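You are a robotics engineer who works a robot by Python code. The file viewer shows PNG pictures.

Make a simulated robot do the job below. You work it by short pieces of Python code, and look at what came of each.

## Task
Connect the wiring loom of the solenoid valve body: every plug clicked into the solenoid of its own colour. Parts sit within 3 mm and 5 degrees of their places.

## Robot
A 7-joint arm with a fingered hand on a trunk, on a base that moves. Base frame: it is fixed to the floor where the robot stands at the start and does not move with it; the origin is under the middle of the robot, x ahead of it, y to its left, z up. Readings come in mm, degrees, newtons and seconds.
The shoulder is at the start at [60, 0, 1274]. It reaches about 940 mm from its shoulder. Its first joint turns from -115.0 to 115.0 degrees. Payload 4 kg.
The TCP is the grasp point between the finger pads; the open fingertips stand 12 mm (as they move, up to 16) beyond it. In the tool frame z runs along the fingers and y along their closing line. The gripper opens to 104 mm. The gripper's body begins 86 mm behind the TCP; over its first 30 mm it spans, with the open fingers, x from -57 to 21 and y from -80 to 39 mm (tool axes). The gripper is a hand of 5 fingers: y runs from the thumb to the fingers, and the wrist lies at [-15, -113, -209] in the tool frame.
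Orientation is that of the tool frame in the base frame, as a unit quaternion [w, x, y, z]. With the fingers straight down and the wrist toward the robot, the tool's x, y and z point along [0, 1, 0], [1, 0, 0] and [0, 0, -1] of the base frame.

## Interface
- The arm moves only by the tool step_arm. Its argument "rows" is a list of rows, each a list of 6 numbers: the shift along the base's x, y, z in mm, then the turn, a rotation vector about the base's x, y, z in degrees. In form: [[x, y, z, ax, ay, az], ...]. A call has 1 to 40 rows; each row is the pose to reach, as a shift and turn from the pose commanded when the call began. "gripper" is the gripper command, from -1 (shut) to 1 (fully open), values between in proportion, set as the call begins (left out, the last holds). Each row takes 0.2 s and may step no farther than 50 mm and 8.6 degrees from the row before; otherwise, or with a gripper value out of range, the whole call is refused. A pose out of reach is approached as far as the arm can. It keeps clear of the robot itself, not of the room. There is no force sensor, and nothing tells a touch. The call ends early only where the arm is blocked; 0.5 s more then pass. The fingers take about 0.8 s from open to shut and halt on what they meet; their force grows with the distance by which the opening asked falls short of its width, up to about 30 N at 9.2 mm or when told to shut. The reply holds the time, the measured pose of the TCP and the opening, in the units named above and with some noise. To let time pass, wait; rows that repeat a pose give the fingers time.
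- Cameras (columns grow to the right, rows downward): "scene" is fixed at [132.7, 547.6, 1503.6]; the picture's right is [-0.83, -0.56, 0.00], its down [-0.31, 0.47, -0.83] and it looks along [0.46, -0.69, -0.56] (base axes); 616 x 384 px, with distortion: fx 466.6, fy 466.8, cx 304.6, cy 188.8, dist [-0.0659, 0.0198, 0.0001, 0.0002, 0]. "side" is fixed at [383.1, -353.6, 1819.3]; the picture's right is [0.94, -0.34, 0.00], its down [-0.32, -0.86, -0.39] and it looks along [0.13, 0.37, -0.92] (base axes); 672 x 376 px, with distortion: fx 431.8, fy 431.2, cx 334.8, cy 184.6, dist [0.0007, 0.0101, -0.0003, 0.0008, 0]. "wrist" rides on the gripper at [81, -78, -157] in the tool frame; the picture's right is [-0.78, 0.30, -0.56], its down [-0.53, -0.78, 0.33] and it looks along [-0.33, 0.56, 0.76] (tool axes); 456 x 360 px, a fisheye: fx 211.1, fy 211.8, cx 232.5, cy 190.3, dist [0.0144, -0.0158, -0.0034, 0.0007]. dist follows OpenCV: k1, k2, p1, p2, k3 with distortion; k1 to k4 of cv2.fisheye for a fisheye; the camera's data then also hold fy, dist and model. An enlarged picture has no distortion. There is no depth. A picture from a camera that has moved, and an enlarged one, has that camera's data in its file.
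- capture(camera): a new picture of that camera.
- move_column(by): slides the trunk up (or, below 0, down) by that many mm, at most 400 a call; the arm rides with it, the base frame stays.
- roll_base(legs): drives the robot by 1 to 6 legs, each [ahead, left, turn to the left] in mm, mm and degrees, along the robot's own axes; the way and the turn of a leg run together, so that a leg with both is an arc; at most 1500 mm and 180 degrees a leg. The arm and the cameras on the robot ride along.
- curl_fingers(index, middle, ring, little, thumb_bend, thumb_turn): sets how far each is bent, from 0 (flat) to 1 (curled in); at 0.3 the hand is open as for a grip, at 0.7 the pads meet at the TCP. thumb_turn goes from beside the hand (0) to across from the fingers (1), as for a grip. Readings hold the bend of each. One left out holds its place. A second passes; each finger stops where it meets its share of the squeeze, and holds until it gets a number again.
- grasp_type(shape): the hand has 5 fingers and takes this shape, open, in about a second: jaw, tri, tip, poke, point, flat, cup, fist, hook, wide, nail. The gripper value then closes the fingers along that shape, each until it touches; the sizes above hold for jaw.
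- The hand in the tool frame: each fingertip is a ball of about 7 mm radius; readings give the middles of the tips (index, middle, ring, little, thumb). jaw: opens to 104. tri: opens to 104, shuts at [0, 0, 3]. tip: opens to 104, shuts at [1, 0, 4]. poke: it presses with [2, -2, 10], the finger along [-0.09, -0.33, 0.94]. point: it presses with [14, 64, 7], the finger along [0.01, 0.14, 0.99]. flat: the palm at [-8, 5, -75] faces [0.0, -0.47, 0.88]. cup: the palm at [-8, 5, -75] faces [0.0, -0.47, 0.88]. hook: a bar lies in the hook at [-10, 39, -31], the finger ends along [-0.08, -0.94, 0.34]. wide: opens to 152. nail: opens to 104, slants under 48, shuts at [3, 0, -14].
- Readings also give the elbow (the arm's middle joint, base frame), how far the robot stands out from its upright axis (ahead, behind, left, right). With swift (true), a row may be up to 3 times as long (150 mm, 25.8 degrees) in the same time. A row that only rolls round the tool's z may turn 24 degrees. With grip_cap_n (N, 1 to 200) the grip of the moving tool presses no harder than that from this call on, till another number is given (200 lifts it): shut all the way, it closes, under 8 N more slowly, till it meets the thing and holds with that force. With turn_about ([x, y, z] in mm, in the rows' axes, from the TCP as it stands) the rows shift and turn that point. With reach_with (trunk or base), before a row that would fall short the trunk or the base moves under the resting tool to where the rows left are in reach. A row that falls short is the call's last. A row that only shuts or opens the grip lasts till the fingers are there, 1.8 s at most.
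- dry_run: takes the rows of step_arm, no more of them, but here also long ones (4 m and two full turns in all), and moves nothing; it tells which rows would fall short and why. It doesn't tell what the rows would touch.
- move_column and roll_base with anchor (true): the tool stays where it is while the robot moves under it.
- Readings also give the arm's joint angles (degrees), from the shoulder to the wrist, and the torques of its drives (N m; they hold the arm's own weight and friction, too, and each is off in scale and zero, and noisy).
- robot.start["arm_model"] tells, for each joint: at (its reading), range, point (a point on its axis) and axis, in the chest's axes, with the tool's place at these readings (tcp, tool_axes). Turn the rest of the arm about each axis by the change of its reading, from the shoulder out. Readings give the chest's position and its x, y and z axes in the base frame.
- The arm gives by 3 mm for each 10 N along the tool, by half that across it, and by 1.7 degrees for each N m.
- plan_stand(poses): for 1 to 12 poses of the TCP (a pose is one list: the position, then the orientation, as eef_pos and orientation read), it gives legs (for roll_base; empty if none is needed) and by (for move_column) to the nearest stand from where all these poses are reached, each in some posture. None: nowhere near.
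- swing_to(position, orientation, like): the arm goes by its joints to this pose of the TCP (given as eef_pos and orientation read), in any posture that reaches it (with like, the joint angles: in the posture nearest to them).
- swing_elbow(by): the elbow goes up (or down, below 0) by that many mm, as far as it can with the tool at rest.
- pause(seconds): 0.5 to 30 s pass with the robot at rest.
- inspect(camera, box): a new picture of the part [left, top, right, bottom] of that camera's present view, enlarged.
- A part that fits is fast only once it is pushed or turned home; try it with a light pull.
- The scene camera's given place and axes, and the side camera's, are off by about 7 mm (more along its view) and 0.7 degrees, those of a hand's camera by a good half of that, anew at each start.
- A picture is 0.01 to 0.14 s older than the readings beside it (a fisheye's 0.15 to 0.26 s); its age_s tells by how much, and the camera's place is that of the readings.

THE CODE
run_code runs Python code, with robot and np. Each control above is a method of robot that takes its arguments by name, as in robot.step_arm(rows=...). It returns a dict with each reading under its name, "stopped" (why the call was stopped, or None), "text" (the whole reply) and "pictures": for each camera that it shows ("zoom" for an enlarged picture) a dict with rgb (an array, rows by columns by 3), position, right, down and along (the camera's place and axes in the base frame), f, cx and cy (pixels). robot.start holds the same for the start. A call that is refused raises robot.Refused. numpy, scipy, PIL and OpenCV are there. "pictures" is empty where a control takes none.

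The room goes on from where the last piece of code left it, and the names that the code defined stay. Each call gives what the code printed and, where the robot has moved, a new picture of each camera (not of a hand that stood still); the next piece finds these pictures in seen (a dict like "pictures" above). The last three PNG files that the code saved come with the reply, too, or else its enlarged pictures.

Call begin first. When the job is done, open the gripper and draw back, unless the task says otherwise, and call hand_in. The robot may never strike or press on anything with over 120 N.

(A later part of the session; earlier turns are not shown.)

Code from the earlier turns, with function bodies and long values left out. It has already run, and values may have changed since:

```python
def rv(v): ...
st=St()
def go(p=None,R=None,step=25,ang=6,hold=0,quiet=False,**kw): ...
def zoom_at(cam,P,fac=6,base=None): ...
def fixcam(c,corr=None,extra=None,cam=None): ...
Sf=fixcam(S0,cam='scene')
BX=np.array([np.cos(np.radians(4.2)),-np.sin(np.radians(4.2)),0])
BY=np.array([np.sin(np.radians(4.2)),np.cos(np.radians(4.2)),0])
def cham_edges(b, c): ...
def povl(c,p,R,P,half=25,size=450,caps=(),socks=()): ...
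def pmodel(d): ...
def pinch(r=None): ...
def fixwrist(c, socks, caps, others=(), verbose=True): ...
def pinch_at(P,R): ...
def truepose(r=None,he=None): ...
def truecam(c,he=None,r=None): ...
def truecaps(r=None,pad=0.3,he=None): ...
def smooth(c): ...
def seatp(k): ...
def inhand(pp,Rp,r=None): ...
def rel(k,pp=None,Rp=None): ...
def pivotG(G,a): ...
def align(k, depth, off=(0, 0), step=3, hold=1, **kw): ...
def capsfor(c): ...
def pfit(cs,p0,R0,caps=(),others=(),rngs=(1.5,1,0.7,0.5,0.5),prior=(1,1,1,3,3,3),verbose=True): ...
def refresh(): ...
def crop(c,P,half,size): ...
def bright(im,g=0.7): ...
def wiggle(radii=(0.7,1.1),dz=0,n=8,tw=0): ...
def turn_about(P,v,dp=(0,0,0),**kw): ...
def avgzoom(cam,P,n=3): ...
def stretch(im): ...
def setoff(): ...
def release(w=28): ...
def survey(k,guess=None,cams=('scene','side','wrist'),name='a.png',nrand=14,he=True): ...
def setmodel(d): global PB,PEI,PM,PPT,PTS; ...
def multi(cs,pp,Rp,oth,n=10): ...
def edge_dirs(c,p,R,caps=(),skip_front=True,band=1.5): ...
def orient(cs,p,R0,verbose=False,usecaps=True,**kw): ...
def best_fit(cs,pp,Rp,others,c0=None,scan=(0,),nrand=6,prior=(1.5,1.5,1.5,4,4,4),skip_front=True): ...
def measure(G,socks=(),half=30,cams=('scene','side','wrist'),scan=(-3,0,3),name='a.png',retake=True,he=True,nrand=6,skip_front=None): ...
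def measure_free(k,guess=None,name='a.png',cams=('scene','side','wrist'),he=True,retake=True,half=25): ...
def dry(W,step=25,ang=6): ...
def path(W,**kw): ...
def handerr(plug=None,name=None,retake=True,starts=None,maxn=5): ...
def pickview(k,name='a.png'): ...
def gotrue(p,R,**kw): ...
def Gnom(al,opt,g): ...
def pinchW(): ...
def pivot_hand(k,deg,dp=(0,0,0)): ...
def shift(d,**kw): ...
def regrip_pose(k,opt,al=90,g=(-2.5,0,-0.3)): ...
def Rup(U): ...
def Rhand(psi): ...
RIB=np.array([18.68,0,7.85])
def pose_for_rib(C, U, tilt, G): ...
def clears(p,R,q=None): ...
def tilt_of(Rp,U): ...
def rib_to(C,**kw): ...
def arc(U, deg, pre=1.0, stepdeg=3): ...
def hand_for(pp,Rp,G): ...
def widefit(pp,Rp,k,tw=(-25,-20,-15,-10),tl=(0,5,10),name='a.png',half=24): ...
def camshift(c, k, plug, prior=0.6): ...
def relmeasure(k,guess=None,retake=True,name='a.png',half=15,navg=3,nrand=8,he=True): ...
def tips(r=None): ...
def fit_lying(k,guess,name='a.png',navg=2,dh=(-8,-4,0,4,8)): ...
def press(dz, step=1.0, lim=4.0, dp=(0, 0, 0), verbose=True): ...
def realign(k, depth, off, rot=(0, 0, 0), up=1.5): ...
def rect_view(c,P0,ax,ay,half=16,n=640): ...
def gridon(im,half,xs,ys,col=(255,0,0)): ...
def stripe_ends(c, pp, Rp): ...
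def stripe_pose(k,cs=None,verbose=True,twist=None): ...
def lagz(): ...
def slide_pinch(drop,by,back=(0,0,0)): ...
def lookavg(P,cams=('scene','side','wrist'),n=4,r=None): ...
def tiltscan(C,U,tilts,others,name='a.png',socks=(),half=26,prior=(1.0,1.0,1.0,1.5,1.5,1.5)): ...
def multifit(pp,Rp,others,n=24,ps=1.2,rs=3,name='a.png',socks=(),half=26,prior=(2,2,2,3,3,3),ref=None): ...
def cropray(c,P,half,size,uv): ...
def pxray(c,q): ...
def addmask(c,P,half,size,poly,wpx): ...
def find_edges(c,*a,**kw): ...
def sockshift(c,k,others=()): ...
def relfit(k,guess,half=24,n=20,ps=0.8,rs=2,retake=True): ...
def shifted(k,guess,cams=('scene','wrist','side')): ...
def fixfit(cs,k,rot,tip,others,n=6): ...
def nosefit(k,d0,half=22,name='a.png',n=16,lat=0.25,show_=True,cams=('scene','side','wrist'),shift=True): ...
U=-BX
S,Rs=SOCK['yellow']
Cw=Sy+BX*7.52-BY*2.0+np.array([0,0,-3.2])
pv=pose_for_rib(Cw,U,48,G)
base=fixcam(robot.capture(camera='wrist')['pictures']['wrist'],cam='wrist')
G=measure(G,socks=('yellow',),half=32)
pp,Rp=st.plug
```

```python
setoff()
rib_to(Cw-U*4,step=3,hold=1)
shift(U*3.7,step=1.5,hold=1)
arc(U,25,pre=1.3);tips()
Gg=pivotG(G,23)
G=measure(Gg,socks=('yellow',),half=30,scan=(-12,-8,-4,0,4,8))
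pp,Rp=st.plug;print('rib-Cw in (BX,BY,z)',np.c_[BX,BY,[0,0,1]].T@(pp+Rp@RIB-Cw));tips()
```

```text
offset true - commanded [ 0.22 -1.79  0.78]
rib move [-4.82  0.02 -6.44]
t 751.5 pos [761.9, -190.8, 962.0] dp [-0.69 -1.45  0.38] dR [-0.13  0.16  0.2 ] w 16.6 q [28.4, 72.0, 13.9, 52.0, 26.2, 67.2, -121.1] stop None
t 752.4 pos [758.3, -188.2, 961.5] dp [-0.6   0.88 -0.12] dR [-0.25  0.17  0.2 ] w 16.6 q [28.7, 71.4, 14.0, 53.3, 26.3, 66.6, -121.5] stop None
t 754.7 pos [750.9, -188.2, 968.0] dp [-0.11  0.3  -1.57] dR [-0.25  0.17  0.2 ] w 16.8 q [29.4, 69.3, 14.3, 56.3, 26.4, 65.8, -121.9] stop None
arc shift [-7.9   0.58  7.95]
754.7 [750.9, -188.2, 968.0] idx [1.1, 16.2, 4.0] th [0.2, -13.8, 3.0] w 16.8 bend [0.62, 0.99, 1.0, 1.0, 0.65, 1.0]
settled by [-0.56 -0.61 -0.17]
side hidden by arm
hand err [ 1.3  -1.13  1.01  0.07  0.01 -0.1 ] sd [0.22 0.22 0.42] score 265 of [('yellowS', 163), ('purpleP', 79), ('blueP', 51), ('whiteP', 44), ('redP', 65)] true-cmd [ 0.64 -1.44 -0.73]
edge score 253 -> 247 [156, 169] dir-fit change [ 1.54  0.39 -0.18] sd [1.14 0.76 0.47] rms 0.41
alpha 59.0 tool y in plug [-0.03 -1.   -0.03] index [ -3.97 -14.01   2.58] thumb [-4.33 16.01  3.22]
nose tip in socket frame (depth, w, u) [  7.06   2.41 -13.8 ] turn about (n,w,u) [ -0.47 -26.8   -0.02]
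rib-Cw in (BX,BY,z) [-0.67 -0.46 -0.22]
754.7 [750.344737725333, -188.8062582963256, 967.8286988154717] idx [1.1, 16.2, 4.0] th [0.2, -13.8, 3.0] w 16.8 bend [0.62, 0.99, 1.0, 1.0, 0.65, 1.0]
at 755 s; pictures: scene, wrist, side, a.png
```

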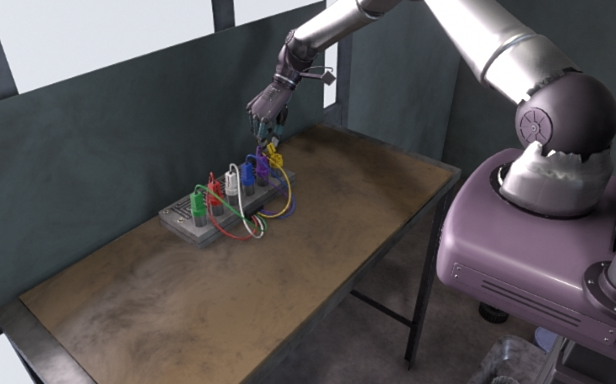

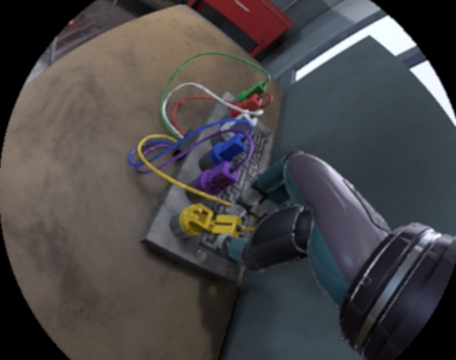

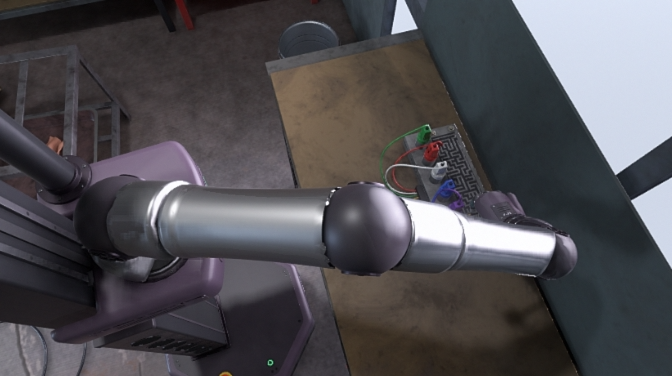

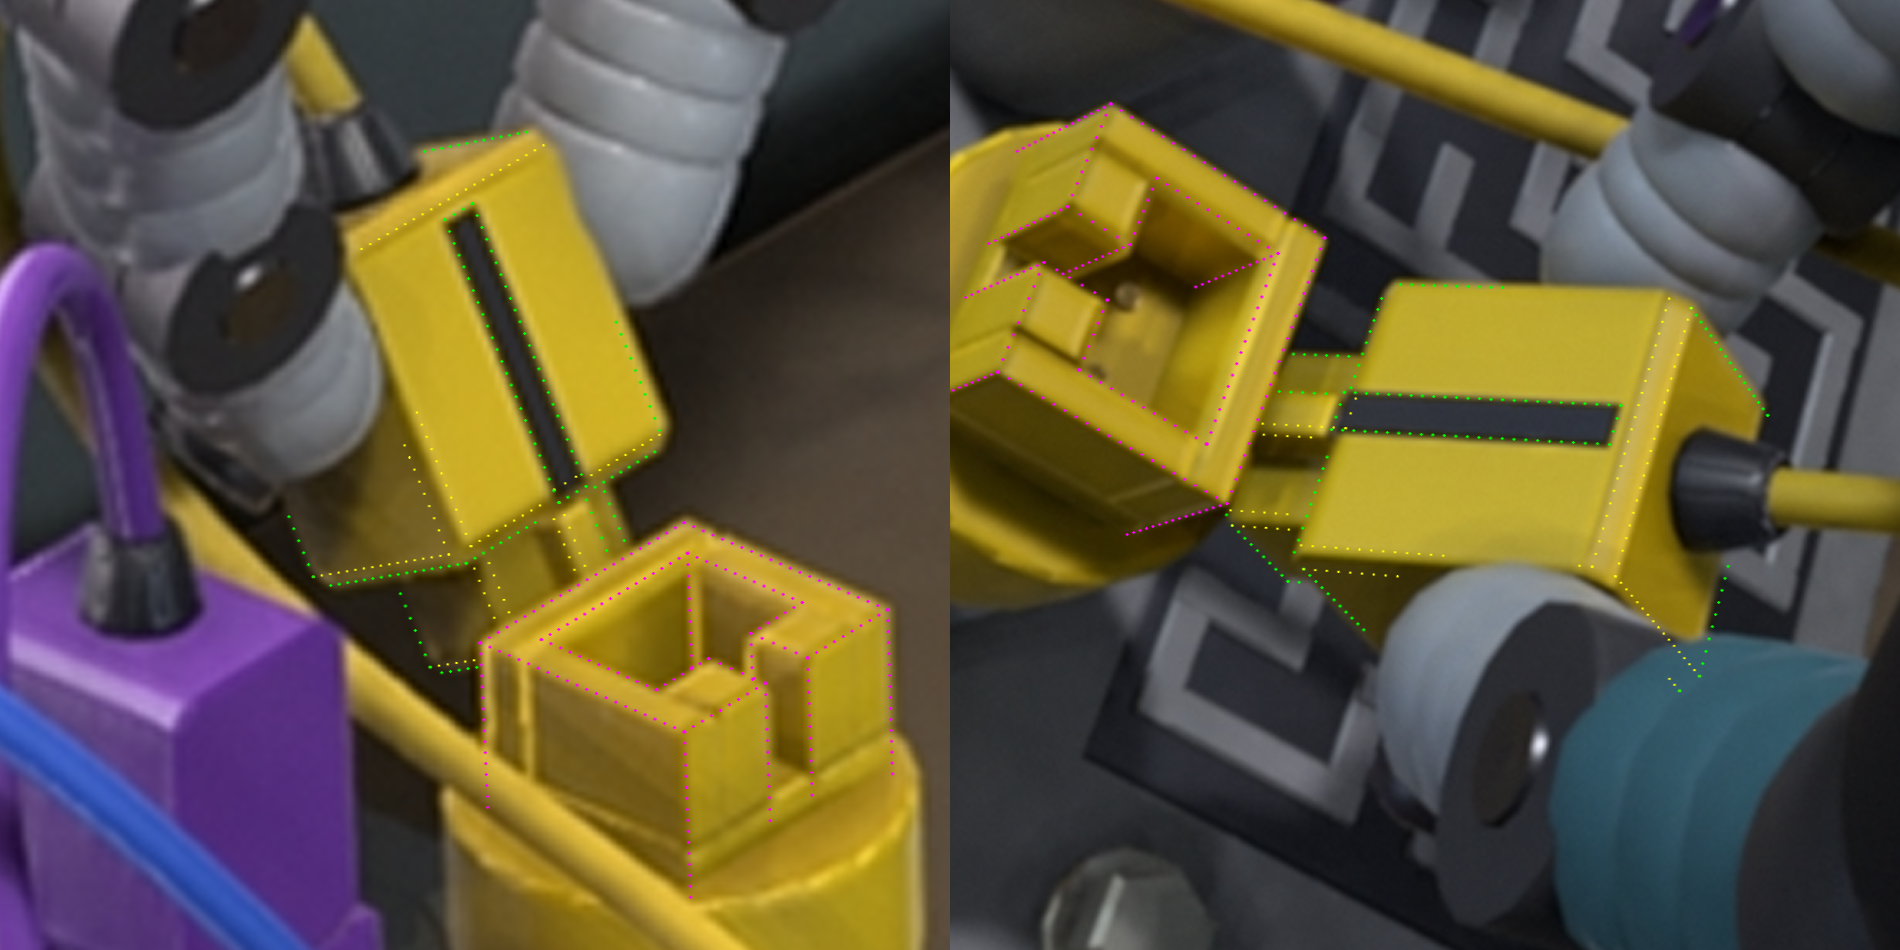

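```python
shift(np.array([0,0,-1.]),step=1.5,hold=1,quiet=True)
arc(U,25.5,pre=0.4);tips()
Gg=pivotG(G,25)
G=measure(Gg,socks=('yellow',),half=28,scan=(-6,-3,0,3,6))
pp,Rp=st.plug;print('rib-Cw in (BX,BY,z)',np.c_[BX,BY,[0,0,1]].T@(pp+Rp@RIB-Cw));tips()
```

```text
t 757.5 pos [740.3, -188.2, 972.7] dp [-0.76 -0.43 -0.56] dR [-0.25  0.17  0.2 ] w 17.4 q [30.1, 67.5, 14.6, 59.5, 26.5, 64.7, -122.7] stop None
arc shift [-9.95  0.73  4.69]
757.5 [740.3, -188.2, 972.7] idx [-0.4, 18.1, 3.3] th [-0.5, -13.9, 2.2] w 17.4 bend [0.62, 0.99, 1.0, 1.0, 0.64, 1.0]
settled by [-0.15  0.67  0.37]
side hidden by arm
hand err [ 1.84 -1.64 -0.55  0.06  0.02 -0.17] sd [0.24 0.2  0.42] score 271 of [('yellowS', 154), ('purpleP', 77), ('blueP', 49), ('whiteP', 48), ('redP', 71)] true-cmd [ 0.94 -1.41 -0.75]
edge score 207 -> 205 [144, 121] dir-fit change [ 0.26  0.36 -0.14] sd [0.57 0.69 0.59] rms 0.28
alpha 83.2 tool y in plug [-0.06 -1.   -0.03] index [ -4.96 -15.84   2.6 ] thumb [-3.99 16.15  3.47]
nose tip in socket frame (depth, w, u) [  4.13   3.42 -14.93] turn about (n,w,u) [ 0.3  -2.6   2.67]
rib-Cw in (BX,BY,z) [-0.42 -1.36 -0.46]
757.5 [740.1511037677386, -187.5321032090731, 973.0680809398821] idx [-0.4, 18.1, 3.3] th [-0.5, -13.9, 2.2] w 17.4 bend [0.62, 0.99, 1.0, 1.0, 0.64, 1.0]
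at 758 s; pictures: scene, wrist, side, a.png
```

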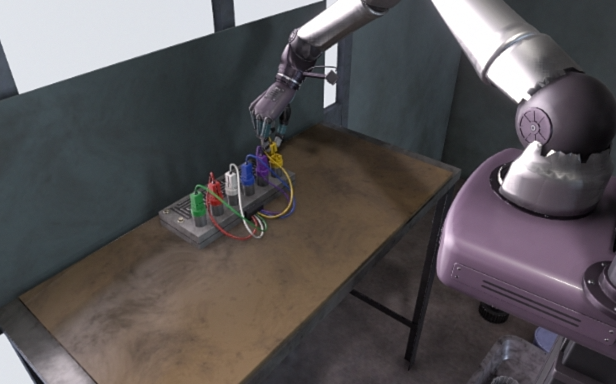

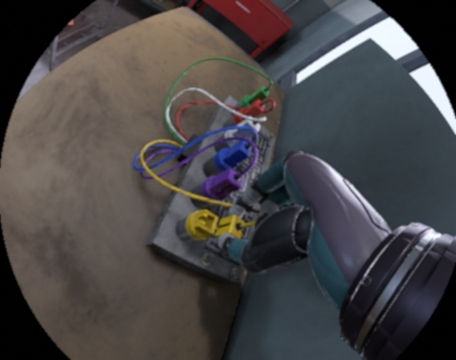

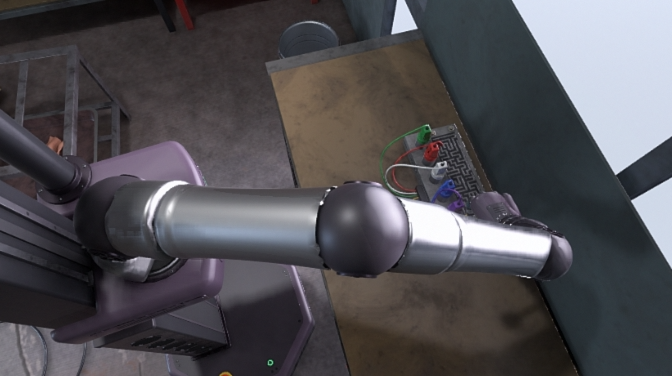

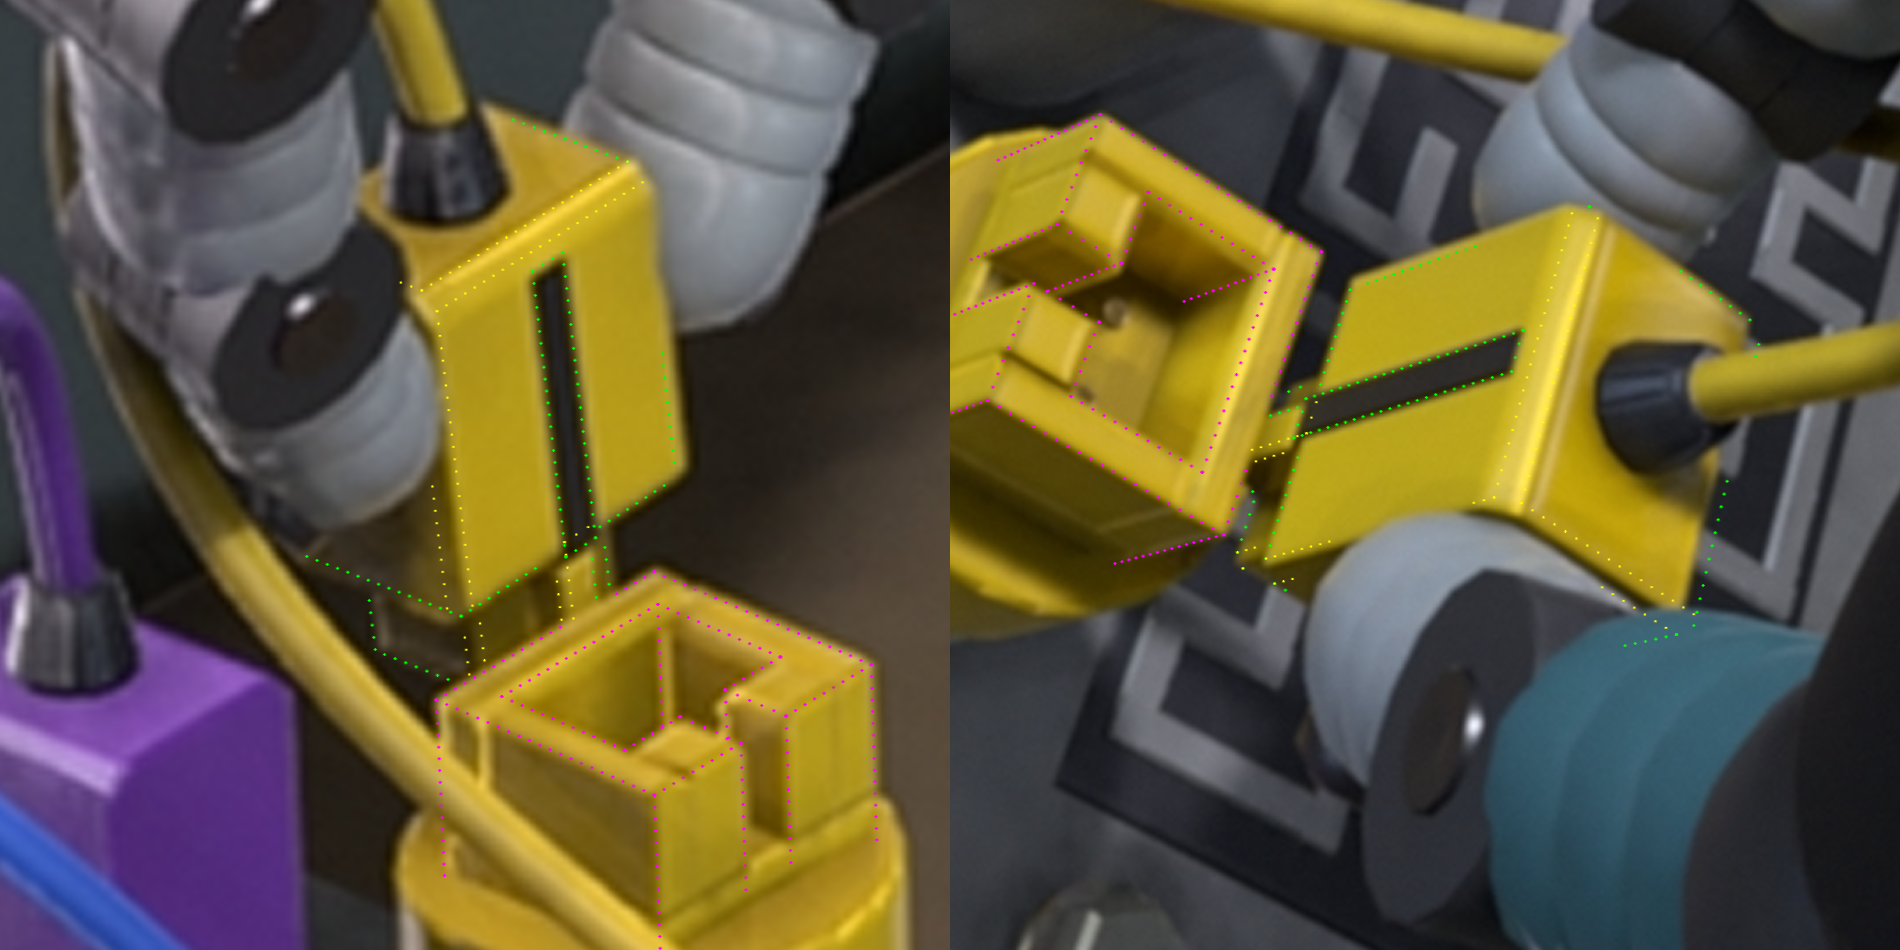

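```python
pivot_hand('yellow',7,U*1.0)
go(gripper=-1,grip_cap_n=11,hold=3,quiet=True);tips()
go(st.p-U*5,step=1.5,hold=1,quiet=True)
go(st.p+[0,0,10],step=3,hold=2)
Gg=pivotG(G,0)
G=measure(Gg,socks=('yellow',),half=28,scan=(-6,-3,0,3,6));tips()
```

```text
t 758.7 pos [739.1, -188.2, 972.5] dp [-1.29 -0.48 -0.83] dR [-0.26  0.17 -0.19] w 17.4 q [27.7, 70.9, 12.4, 51.8, 24.7, 72.9, -115.5] stop None
759.8 [739.1, -188.2, 972.5] idx [-0.2, 15.2, 4.1] th [-1.6, -13.9, 3.5] w 16.2 bend [0.63, 0.99, 1.0, 1.0, 0.65, 1.0]
t 762.5 pos [744.0, -188.1, 981.8] dp [-1.38 -0.02 -1.53] dR [-0.14  0.27 -0.19] w 16.2 q [27.4, 70.8, 12.5, 50.1, 24.6, 74.3, -114.4] stop None
settled by [-0.8  -0.86  1.12]
side hidden by arm
hand err [ 2.09 -1.    0.01  0.02  0.01 -0.12] sd [0.2  0.19 0.45] score 268 of [('yellowS', 156), ('purpleP', 76), ('blueP', 40), ('whiteP', 49), ('redP', 63)] true-cmd [-0.08 -1.88 -0.4 ]
edge score 216 -> 211 [166, 121] dir-fit change [0.48 0.47 0.17] sd [0.59 0.69 0.61] rms 0.42
alpha 88.5 tool y in plug [-0.03 -1.   -0.04] index [ -4.11 -13.08   3.09] thumb [-4.72 16.91  4.64]
nose tip in socket frame (depth, w, u) [ -5.52   3.31 -17.53] turn about (n,w,u) [-0.09 -4.42  0.8 ]
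762.5 [743.2036902425917, -188.96323517834088, 982.9214445813197] idx [-0.2, 15.2, 4.1] th [0.1, -14.8, 2.6] w 16.2 bend [0.63, 0.99, 1.0, 1.0, 0.65, 1.0]
at 763 s; pictures: scene, wrist, side, a.png
```

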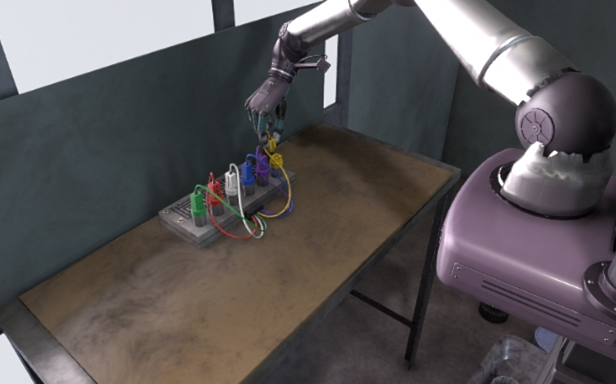

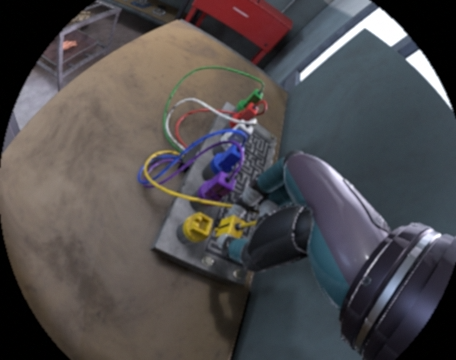

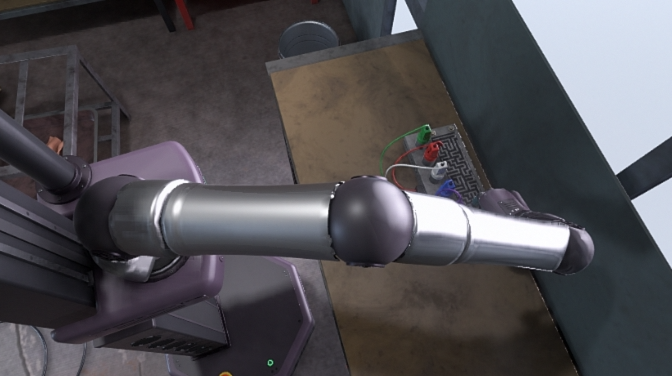

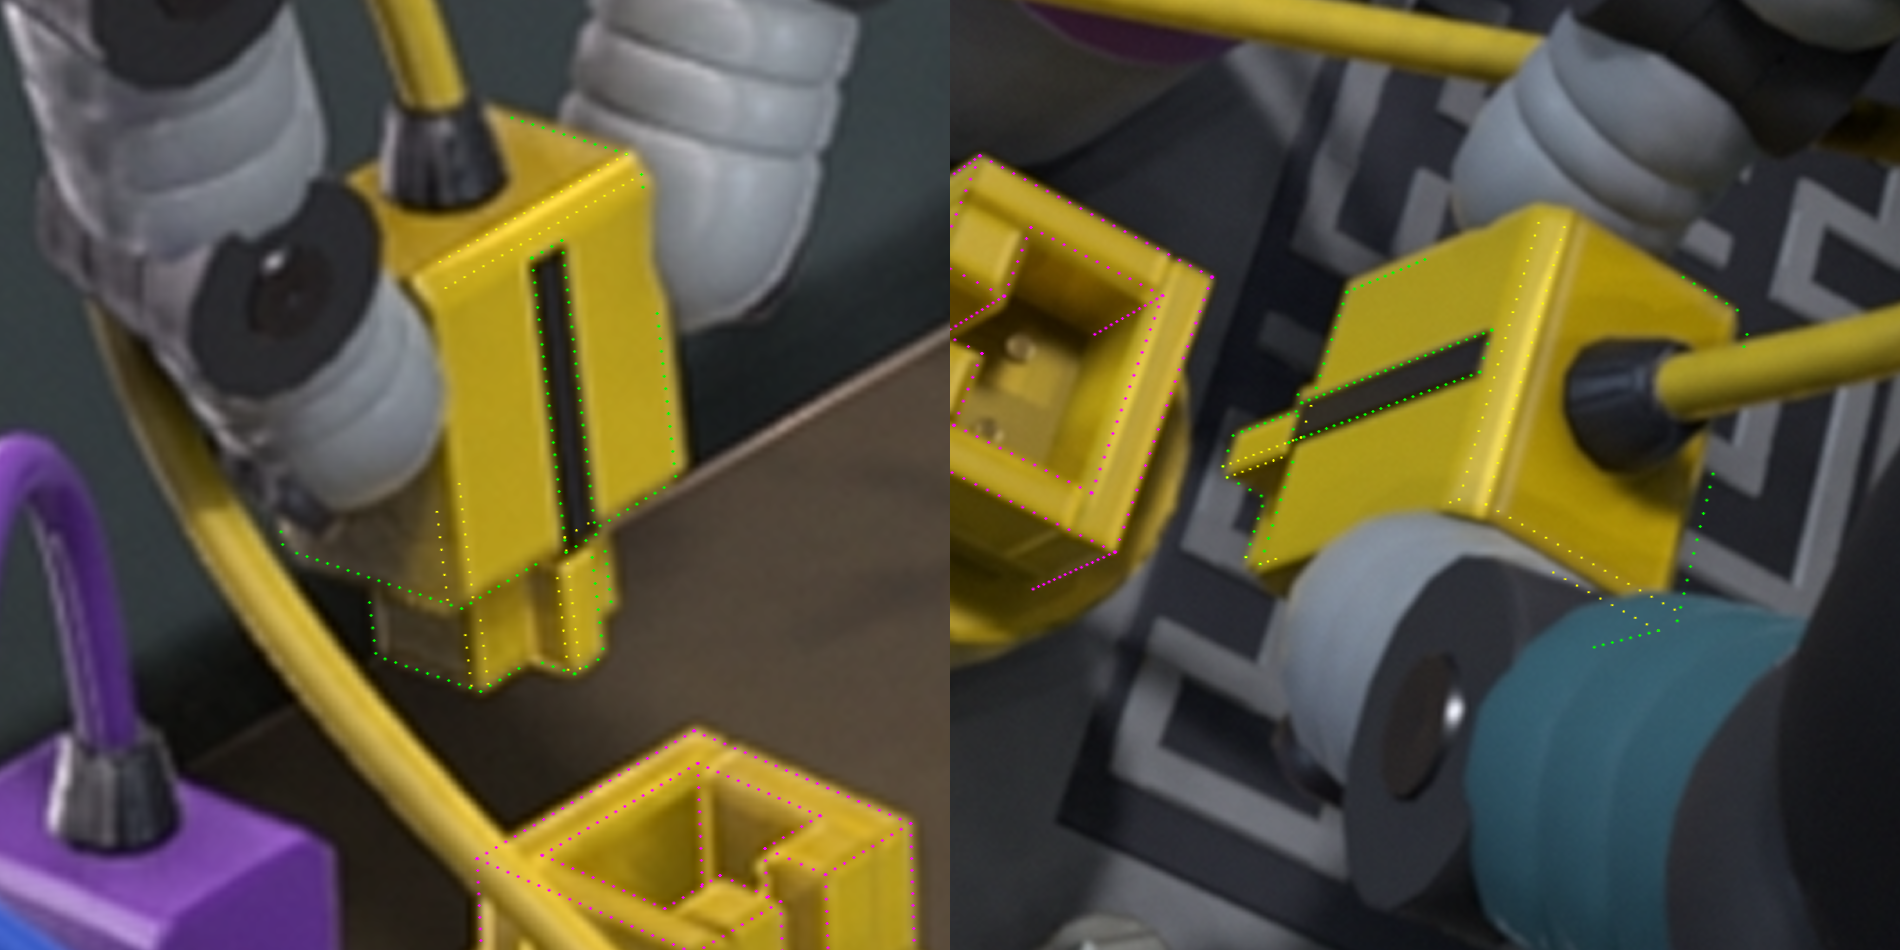

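```python
align('yellow',-5,step=4,hold=1)
G=measure(G,socks=('yellow',),half=26,scan=(0,),name='b.png')
align('yellow',-2.5,step=2,hold=2)
out=relmeasure('yellow',st.plug,half=17)
print(stripe_pose('yellow'));tips()
```

```text
move [-19.33   4.33  -0.78] [ 0.49 -4.47 -0.09]
t 764.0 pos [726.0, -184.1, 982.2] dp [-0.04 -0.35 -0.35] dR [-0.05  0.24 -0.04] w 16.2 q [29.8, 65.7, 13.2, 61.6, 27.6, 66.8, -121.6] stop None
settled by [ 0.19 -0.87  1.58]
side hidden by arm
hand err [ 0.95 -0.96 -1.61  0.01  0.01 -0.09] sd [0.28 0.21 0.48] score 190 of [('yellowS', 85), ('blueP', 43), ('purpleP', 47), ('whiteP', 46), ('redP', 79)] true-cmd [ 1.09 -2.18 -0.37]
edge score 209 -> 206 [161, 110] dir-fit change [-0.16  0.23 -0.34] sd [0.56 0.75 0.67] rms 0.36
alpha 88.2 tool y in plug [-0.03 -1.   -0.03] index [ -3.8  -13.39   2.92] thumb [-4.39 16.61  4.26]
nose tip in socket frame (depth, w, u) [-5.34  0.53 -0.9 ] turn about (n,w,u) [ 0.28 -0.09  0.01]
move [-0.89  0.58 -2.85] [ 0.   -0.09  0.28]
t 764.8 pos [724.4, -183.6, 980.3] dp [-0.75 -0.43  0.6 ] dR [-0.06  0.33 -0.32] w 16.2 q [29.9, 65.8, 13.3, 61.9, 27.7, 66.4, -121.8] stop None
settled by [ 0.28  0.17 -0.42]
hand err [ 1.   -1.39  0.58  0.02  0.   -0.06] sd [0.42 0.47 0.63] score 152 of [('blueP', 41), ('whiteP', 48), ('purpleP', 36), ('redP', 83), ('greenP', 52)] true-cmd [ 0.53 -1.65  0.76]
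scene shift [-0.1   0.05] n 100
wrist shift [-0.04 -0.25] n 67
edge fit 216 [179, 104]
nose tip in socket frame (depth, w, u) [-2.97 -0.68  0.72] turn about (n,w,u) [ 2.2  -0.75 -0.09]
dir fit [ 0.05 -0.18 -0.08] sd [0.59 0.74 0.68]
mixed 212
nose tip in socket frame (depth, w, u) [-2.91 -0.63  0.65] turn about (n,w,u) [ 2.22 -0.7  -0.11]
alpha 87.6 tool y in plug [-0.03 -1.    0.  ] index [ -4.46 -13.15   3.63] thumb [-5.09 16.88  3.91]
scene ends [[4.75, -23.27], [5.35, -6.57]] width 2.85 len 19.45
wrist ends [[10.75, -10.54], [-0.05, -6.53]] width 3.08 len 19.44
stripe fit rms 0.11 nose tip in socket frame (depth, w, u) [-2.81 -0.77  0.3 ] turn about (n,w,u) [ 2.22  0.21 -0.04]
(array([ 729.81, -182.93,  972.21]), array([[ 0.  , -0.11, -0.99],
       [ 0.  , -0.99,  0.11],
       [-1.  , -0.  , -0.  ]]))
764.8 [724.6785911172979, -183.43254592735718, 979.8803539491812] idx [-0.2, 15.2, 4.1] th [0.1, -14.8, 2.6] w 16.2 bend [0.63, 0.99, 1.0, 1.0, 0.65, 1.0]
at 765 s; pictures: scene, wrist, side, b.png, a.png
```

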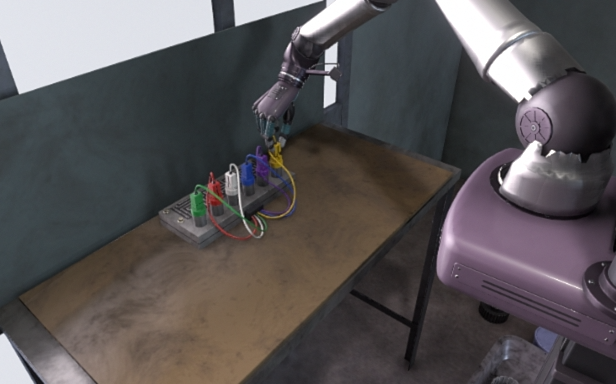

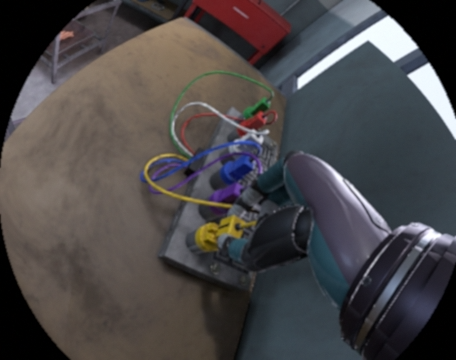

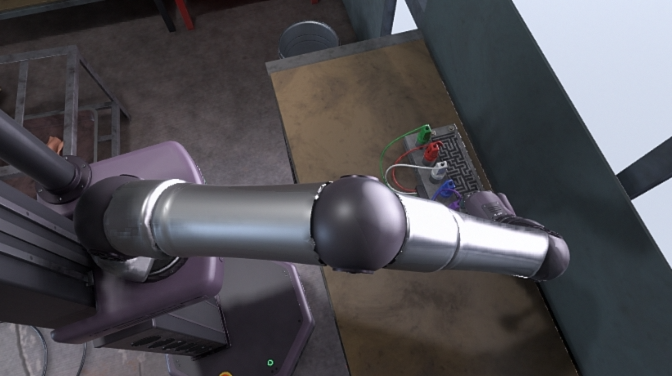

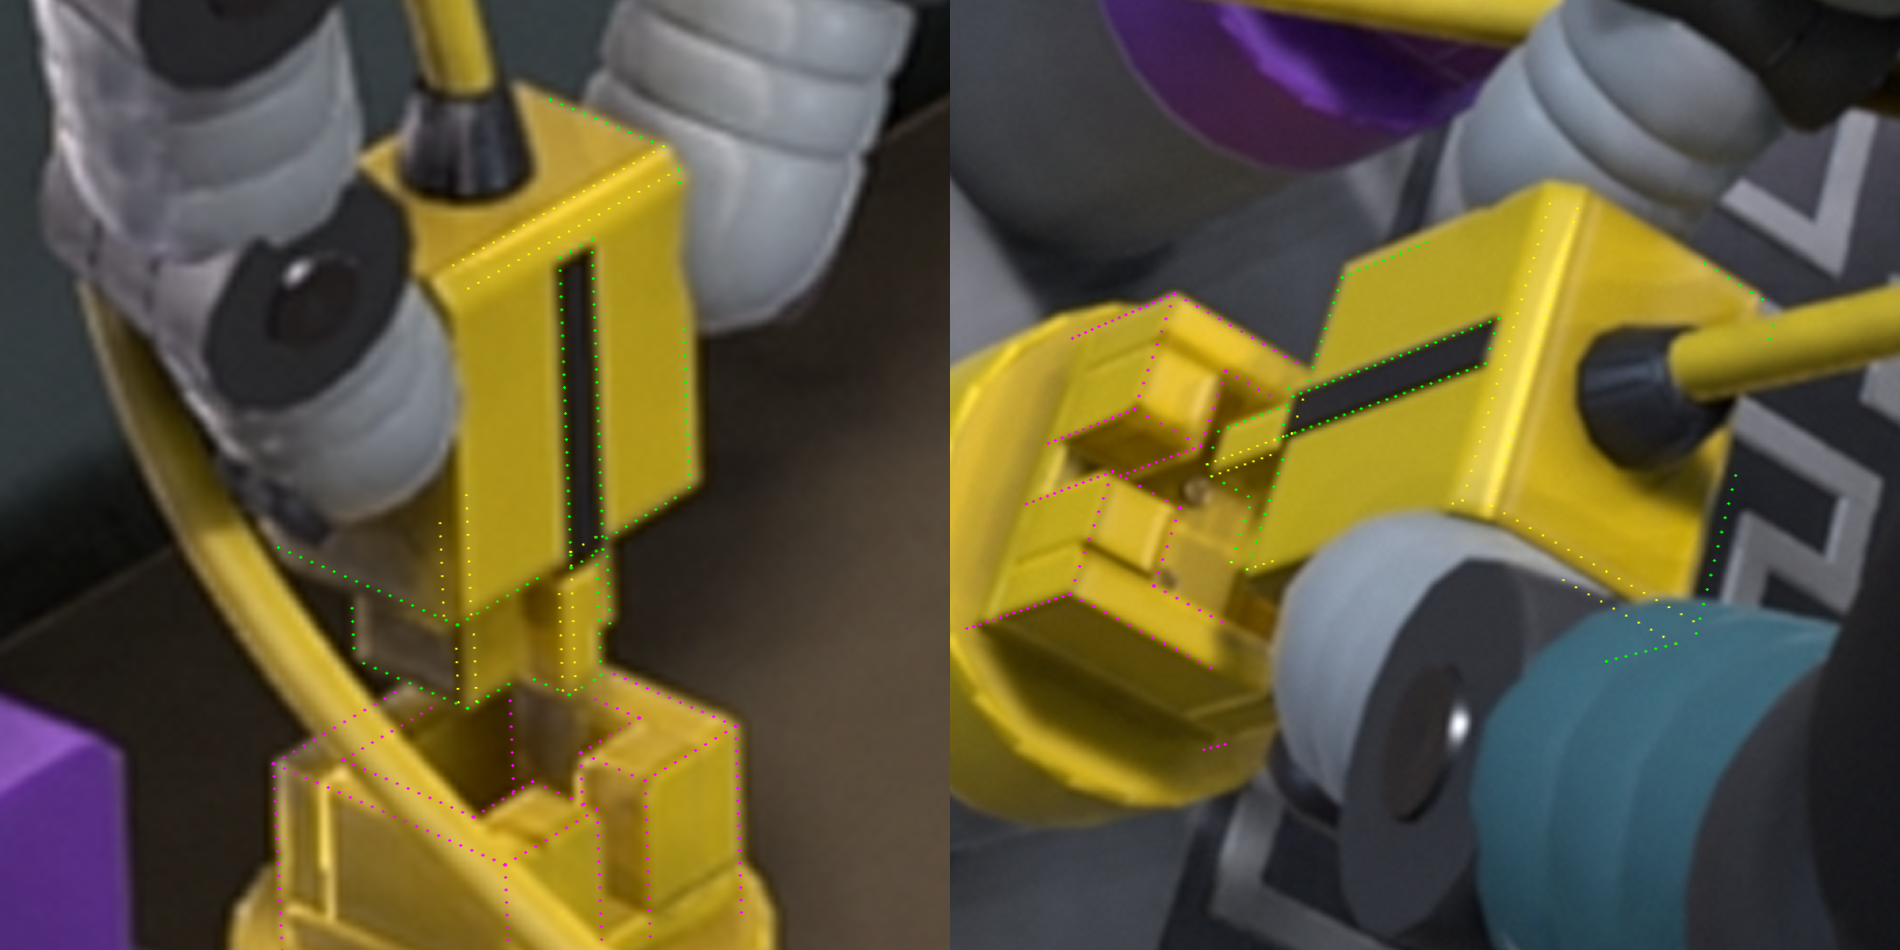

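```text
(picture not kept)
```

```python
Rp=Rs@rv([0.7,0,0]);st.plug=(S+Rs@[-2.85,-0.55,0.4]-Rp@[18.8,0,0],Rp)
align('yellow',-1.5,step=1,hold=2)
press(4.5,1.0)
wiggle((0.4,),dz=0,tw=0.5)
out=relmeasure('yellow',(S+Rs@[1.2-18.8,0,0],Rs),half=17,name='b.png');stripe_pose('yellow',twist=0.5)
pivot_hand('yellow',-8);tips()
out=relmeasure('yellow',(S+Rs@[1.2,0,0]-Rs@rv([0,-3,0])@[18.8,0,0],Rs@rv([0,-3,0])),half=17);stripe_pose('yellow',twist=0.5);tips()
```

```text
move [ 0.38 -0.63 -1.35] [0.  0.  0.7]
t 765.7 pos [723.9, -183.9, 978.0] dp [-1.63 -0.1  -0.35] dR [ 0.05  0.54 -0.09] w 16.2 q [29.8, 66.3, 13.2, 61.1, 27.2, 67.3, -122.2] stop None
977.5 z lag 0.1 scissor 0.0 [-0.2 15.2  4.1] [  0.1 -14.8   2.6] 16.2
976.6 z lag -0.5 scissor 0.0 [-0.2 15.2  4.1] [  0.1 -14.8   2.6] 16.6
975.7 z lag 0.5 scissor 1.2 [ 0.5 15.1  2.4] [ -0.4 -13.7   3.3] 16.8
974.8 z lag 1.0 scissor 1.0 [-0.2 16.3  3.7] [ -0.9 -12.6   3.3] 15.4
973.9 z lag 1.6 scissor 1.1 [-0.1 14.7  3.9] [ -0.9 -12.6   3.3] 15.4
t 771.6 pos [724.7, -183.0, 975.2] dp [-0.83  0.8   1.35] dR [ 0.04  0.43 -0.21] w 15.5 q [29.9, 66.8, 13.3, 60.8, 27.1, 67.1, -122.2] stop None
settled by [ 0.62 -2.44 -0.96]
hand err [ 0.19 -0.82  0.86 -0.01  0.01  0.01] sd [0.41 0.51 0.64] score 143 of [('blueP', 39), ('whiteP', 50), ('purpleP', 34), ('redP', 81), ('greenP', 51)] true-cmd [-0.01 -2.46  1.25]
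scene shift [-0.14 -0.03] n 91
wrist shift [-0.02 -0.32] n 57
edge fit 191 [151, 91]
nose tip in socket frame (depth, w, u) [ 0.72  0.24 -0.24] turn about (n,w,u) [1.44 1.92 0.03]
dir fit [-1.14  2.05 -0.31] sd [0.59 0.61 0.63]
mixed 190
nose tip in socket frame (depth, w, u) [ 0.73  0.27 -0.26] turn about (n,w,u) [1.44 1.93 0.03]
alpha 90.4 tool y in plug [-0.03 -1.    0.  ] index [ -3.12 -12.09   3.7 ] thumb [-3.39 15.23  3.95]
scene ends [[5.7, -20.2], [5.76, -3.78]] width 2.91 len 19.45
wrist ends [[7.94, -9.08], [-2.28, -4.77]] width 3.06 len 19.49
stripe fit rms 0.07 nose tip in socket frame (depth, w, u) [ 1.    0.14 -0.48] turn about (n,w,u) [ 0.5   2.34 -0.17]
t 772.8 pos [723.8, -183.5, 974.8] dp [-1.27  0.27  0.99] dR [-0.07  0.28 -0.25] w 15.5 q [33.5, 63.4, 16.7, 69.6, 29.4, 57.6, -131.1] stop None
772.8 [723.8, -183.5, 974.8] idx [-0.1, 14.7, 3.9] th [0.2, -12.6, 2.8] w 15.5 bend [0.63, 1.0, 1.0, 1.0, 0.65, 1.0]
settled by [-0.7  -0.29 -0.33]
hand err [ 1.29 -1.86  0.37 -0.   -0.   -0.01] sd [0.48 0.46 0.57] score 161 of [('blueP', 43), ('whiteP', 45), ('purpleP', 35), ('redP', 92), ('greenP', 53)] true-cmd [-0.68 -1.89  1.03]
scene shift [-0.15 -0.05] n 95
wrist shift [ 0.14 -0.27] n 68
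edge fit 201 [141, 112]
nose tip in socket frame (depth, w, u) [ 0.78  0.14 -0.25] turn about (n,w,u) [0.31 4.1  0.71]
dir fit [0.21 3.53 1.08] sd [0.59 0.64 0.61]
mixed 201
nose tip in socket frame (depth, w, u) [ 0.78  0.15 -0.25] turn about (n,w,u) [0.33 4.09 0.71]
alpha 84.5 tool y in plug [-0.04 -1.   -0.02] index [ -3.29 -12.3    3.29] thumb [-3.21 15.01  4.14]
scene ends [[6.26, -19.21], [5.98, -3.37]] width 2.90 len 19.31
wrist ends [[10.6, -8.34], [-1.16, -4.76]] width 2.99 len 19.42
stripe fit rms 0.10 nose tip in socket frame (depth, w, u) [ 0.95  0.12 -0.55] turn about (n,w,u) [0.5  4.71 0.72]
772.8 [723.1047029862268, -183.7900302797142, 974.4661787349455] idx [-0.1, 14.7, 3.9] th [0.2, -12.6, 2.8] w 15.5 bend [0.63, 1.0, 1.0, 1.0, 0.65, 1.0]
at 773 s; pictures: scene, wrist, side, b.png, a.png
```

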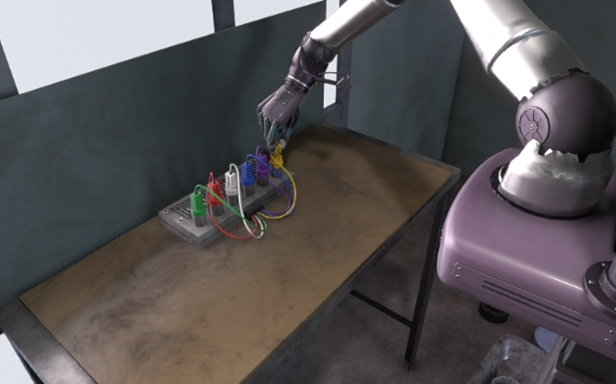

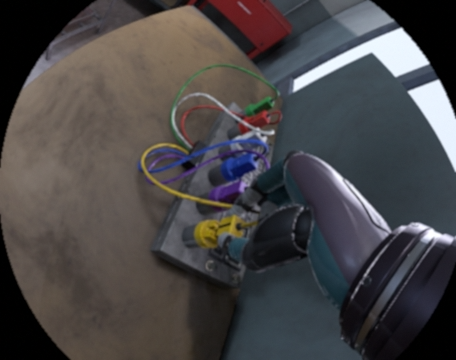

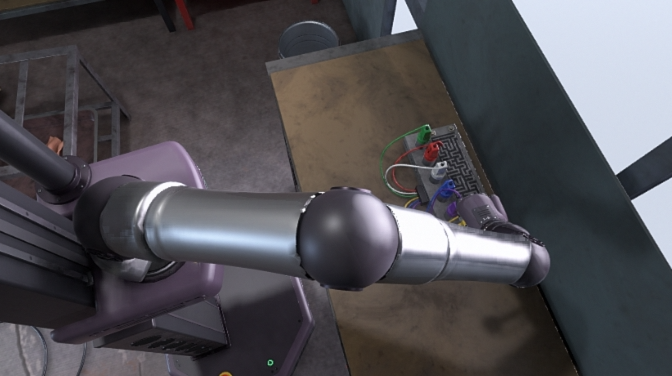

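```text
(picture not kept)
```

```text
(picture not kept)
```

```python
go(st.p-U*2.4+Rs[:,1]*0.2,step=0.6,hold=2,quiet=True);tips();print(lagz())
ok=press(2.4,0.8,dp=-U*0.4)
wiggle((0.4,),dz=0,tw=0.5)
out=relmeasure('yellow',(S+Rs@[1.6-18.8,0,0],Rs),half=17);stripe_pose('yellow',twist=0.5);tips()
```

```text
774.2 [725.7, -184.0, 974.4] idx [-0.1, 14.7, 3.9] th [0.2, -12.6, 2.8] w 15.5 bend [0.63, 1.0, 1.0, 1.0, 0.65, 1.0]
0.5892307921421889
973.0 z lag 1.3 scissor 0.0 [-0.1 14.7  3.9] [  0.2 -12.6   2.8] 15.5
972.2 z lag 1.6 scissor 0.0 [-0.1 14.7  3.9] [  0.2 -12.6   2.8] 15.7
971.4 z lag 2.2 scissor 0.0 [-0.1 14.7  3.9] [  0.2 -12.6   2.8] 15.7
t 778.0 pos [726.5, -183.9, 974.2] dp [-1.35  0.27  2.79] dR [-0.2   0.28 -0.15] w 15.7 q [33.3, 64.0, 16.7, 68.4, 29.1, 58.1, -130.8] stop None
settled by [-0.06 -0.64 -0.41]
hand err [ 1.35 -1.51 -0.13 -0.01 -0.   -0.11] sd [0.46 0.46 0.57] score 164 of [('blueP', 47), ('whiteP', 47), ('purpleP', 40), ('redP', 92), ('greenP', 55)] true-cmd [-0.06 -1.87  2.25]
scene shift [-0.09 -0.07] n 94
wrist shift [ 0.12 -0.2 ] n 68
edge fit 209 [142, 115]
nose tip in socket frame (depth, w, u) [ 1.78  0.28 -0.39] turn about (n,w,u) [ 1.34 -2.79  0.22]
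dir fit [ 0.52 -2.86  0.11] sd [0.82 0.73 0.6 ]
mixed 208
nose tip in socket frame (depth, w, u) [ 1.8   0.29 -0.39] turn about (n,w,u) [ 1.35 -2.8   0.23]
alpha 77.6 tool y in plug [-0.04 -1.    0.01] index [ -2.62 -12.45   2.9 ] thumb [-2.67 14.87  3.2 ]
scene ends [[3.86, -20.44], [5.2, -3.55]] width 2.93 len 19.44
wrist ends [[12.94, -6.64], [-0.52, -4.26]] width 2.92 len 19.36
stripe fit rms 0.08 nose tip in socket frame (depth, w, u) [ 2.08  0.08 -0.61] turn about (n,w,u) [ 0.5  -2.38  0.14]
778.0 [726.4402173691585, -184.53716482761365, 973.7886361858027] idx [-0.1, 14.7, 3.9] th [0.2, -12.6, 2.8] w 15.7 bend [0.63, 1.0, 1.0, 1.0, 0.65, 1.0]
at 778 s; pictures: scene, wrist, side, a.png
```

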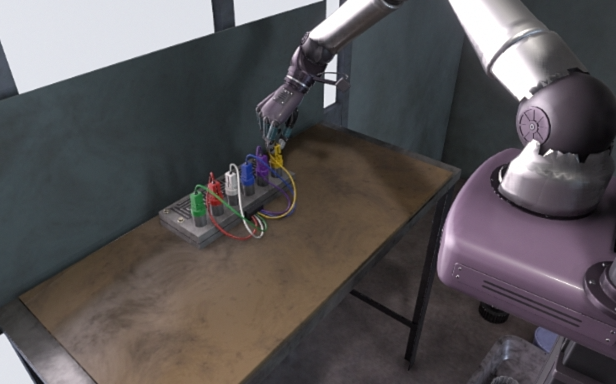

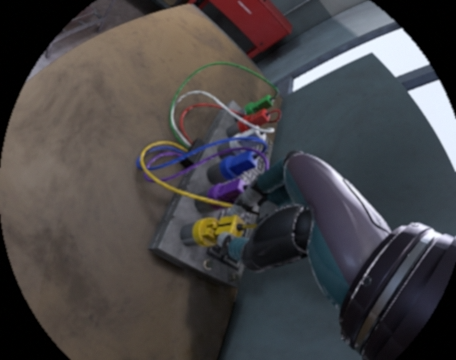

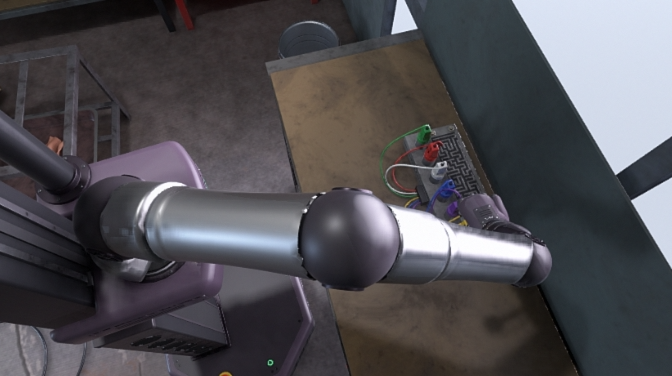

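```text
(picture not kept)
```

```python
go(st.p+U*0.8,step=0.8,hold=1,quiet=True)
go(gripper=-1,grip_cap_n=13,hold=3,quiet=True);tips()
ok=press(2.0,1.0)
wiggle((0.6,),dz=-0.8,tw=0.7);tips()
out=relmeasure('yellow',(S+Rs@[2.5-18.8,0,0],Rs),half=17);stripe_pose('yellow',twist=0.5);tips()
```

```text
779.6 [726.4, -183.9, 974.2] idx [-0.1, 14.7, 3.9] th [0.2, -12.6, 2.8] w 15.5 bend [0.63, 1.0, 1.0, 1.0, 0.65, 1.0]
970.4 z lag 3.7 scissor 0.0 [-0.1 14.7  3.9] [  0.2 -12.6   2.8] 15.5
969.4 z lag 1.9 scissor 0.0 [-0.1 14.7  3.9] [  0.2 -12.6   2.8] 15.5
t 782.9 pos [725.4, -184.0, 970.8] dp [-1.65  0.11  2.19] dR [ 0.05  0.27 -0.35] w 15.5 q [33.6, 64.1, 17.0, 68.7, 29.2, 57.6, -130.9] stop None
782.9 [725.4, -184.0, 970.8] idx [-0.1, 14.7, 3.9] th [0.2, -12.6, 2.8] w 15.5 bend [0.63, 1.0, 1.0, 1.0, 0.65, 1.0]
settled by [ 0.07 -1.12  1.8 ]
hand err [ 1.32 -1.18  0.14 -0.   -0.01 -0.07] sd [0.47 0.47 0.57] score 161 of [('blueP', 53), ('whiteP', 46), ('purpleP', 36), ('redP', 92), ('greenP', 53)] true-cmd [-0.26 -2.18  4.13]
scene shift [-0.06 -0.03] n 93
wrist shift [ 0.25 -0.23] n 65
edge fit 207 [139, 113]
nose tip in socket frame (depth, w, u) [ 2.7   0.27 -0.32] turn about (n,w,u) [ 1.55 -1.75  0.35]
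dir fit [ 0.59 -1.86  0.29] sd [0.85 0.81 0.66]
mixed 208
nose tip in socket frame (depth, w, u) [ 2.71  0.27 -0.33] turn about (n,w,u) [ 1.56 -1.74  0.34]
alpha 78.5 tool y in plug [-0.04 -1.    0.01] index [ -2.69 -12.05   3.35] thumb [-2.63 15.27  3.71]
scene ends [[4.25, -19.44], [5.35, -2.65]] width 2.94 len 19.50
wrist ends [[11.97, -6.84], [-1.28, -4.24]] width 2.94 len 19.32
stripe fit rms 0.06 nose tip in socket frame (depth, w, u) [ 2.93  0.06 -0.55] turn about (n,w,u) [ 0.5  -1.28  0.2 ]
782.9 [725.4746209685251, -185.11779778375512, 972.5998917540788] idx [-0.1, 14.7, 3.9] th [0.2, -12.6, 2.8] w 15.5 bend [0.63, 1.0, 1.0, 1.0, 0.65, 1.0]
at 783 s; pictures: scene, wrist, side, a.png
```

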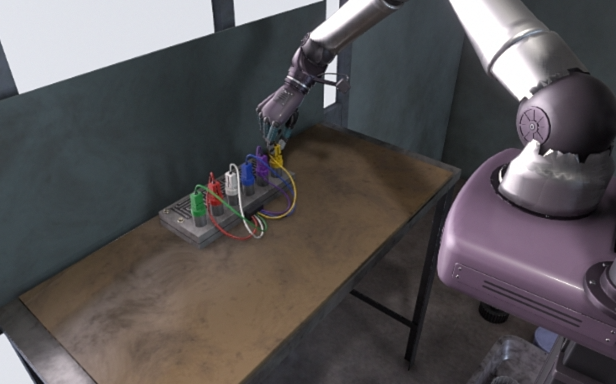

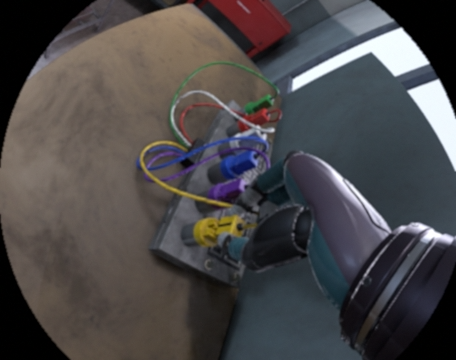

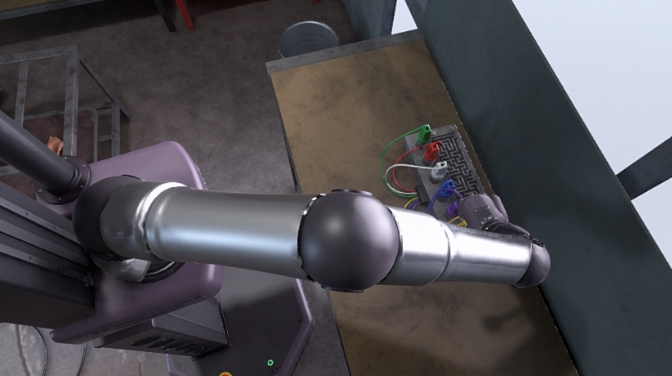

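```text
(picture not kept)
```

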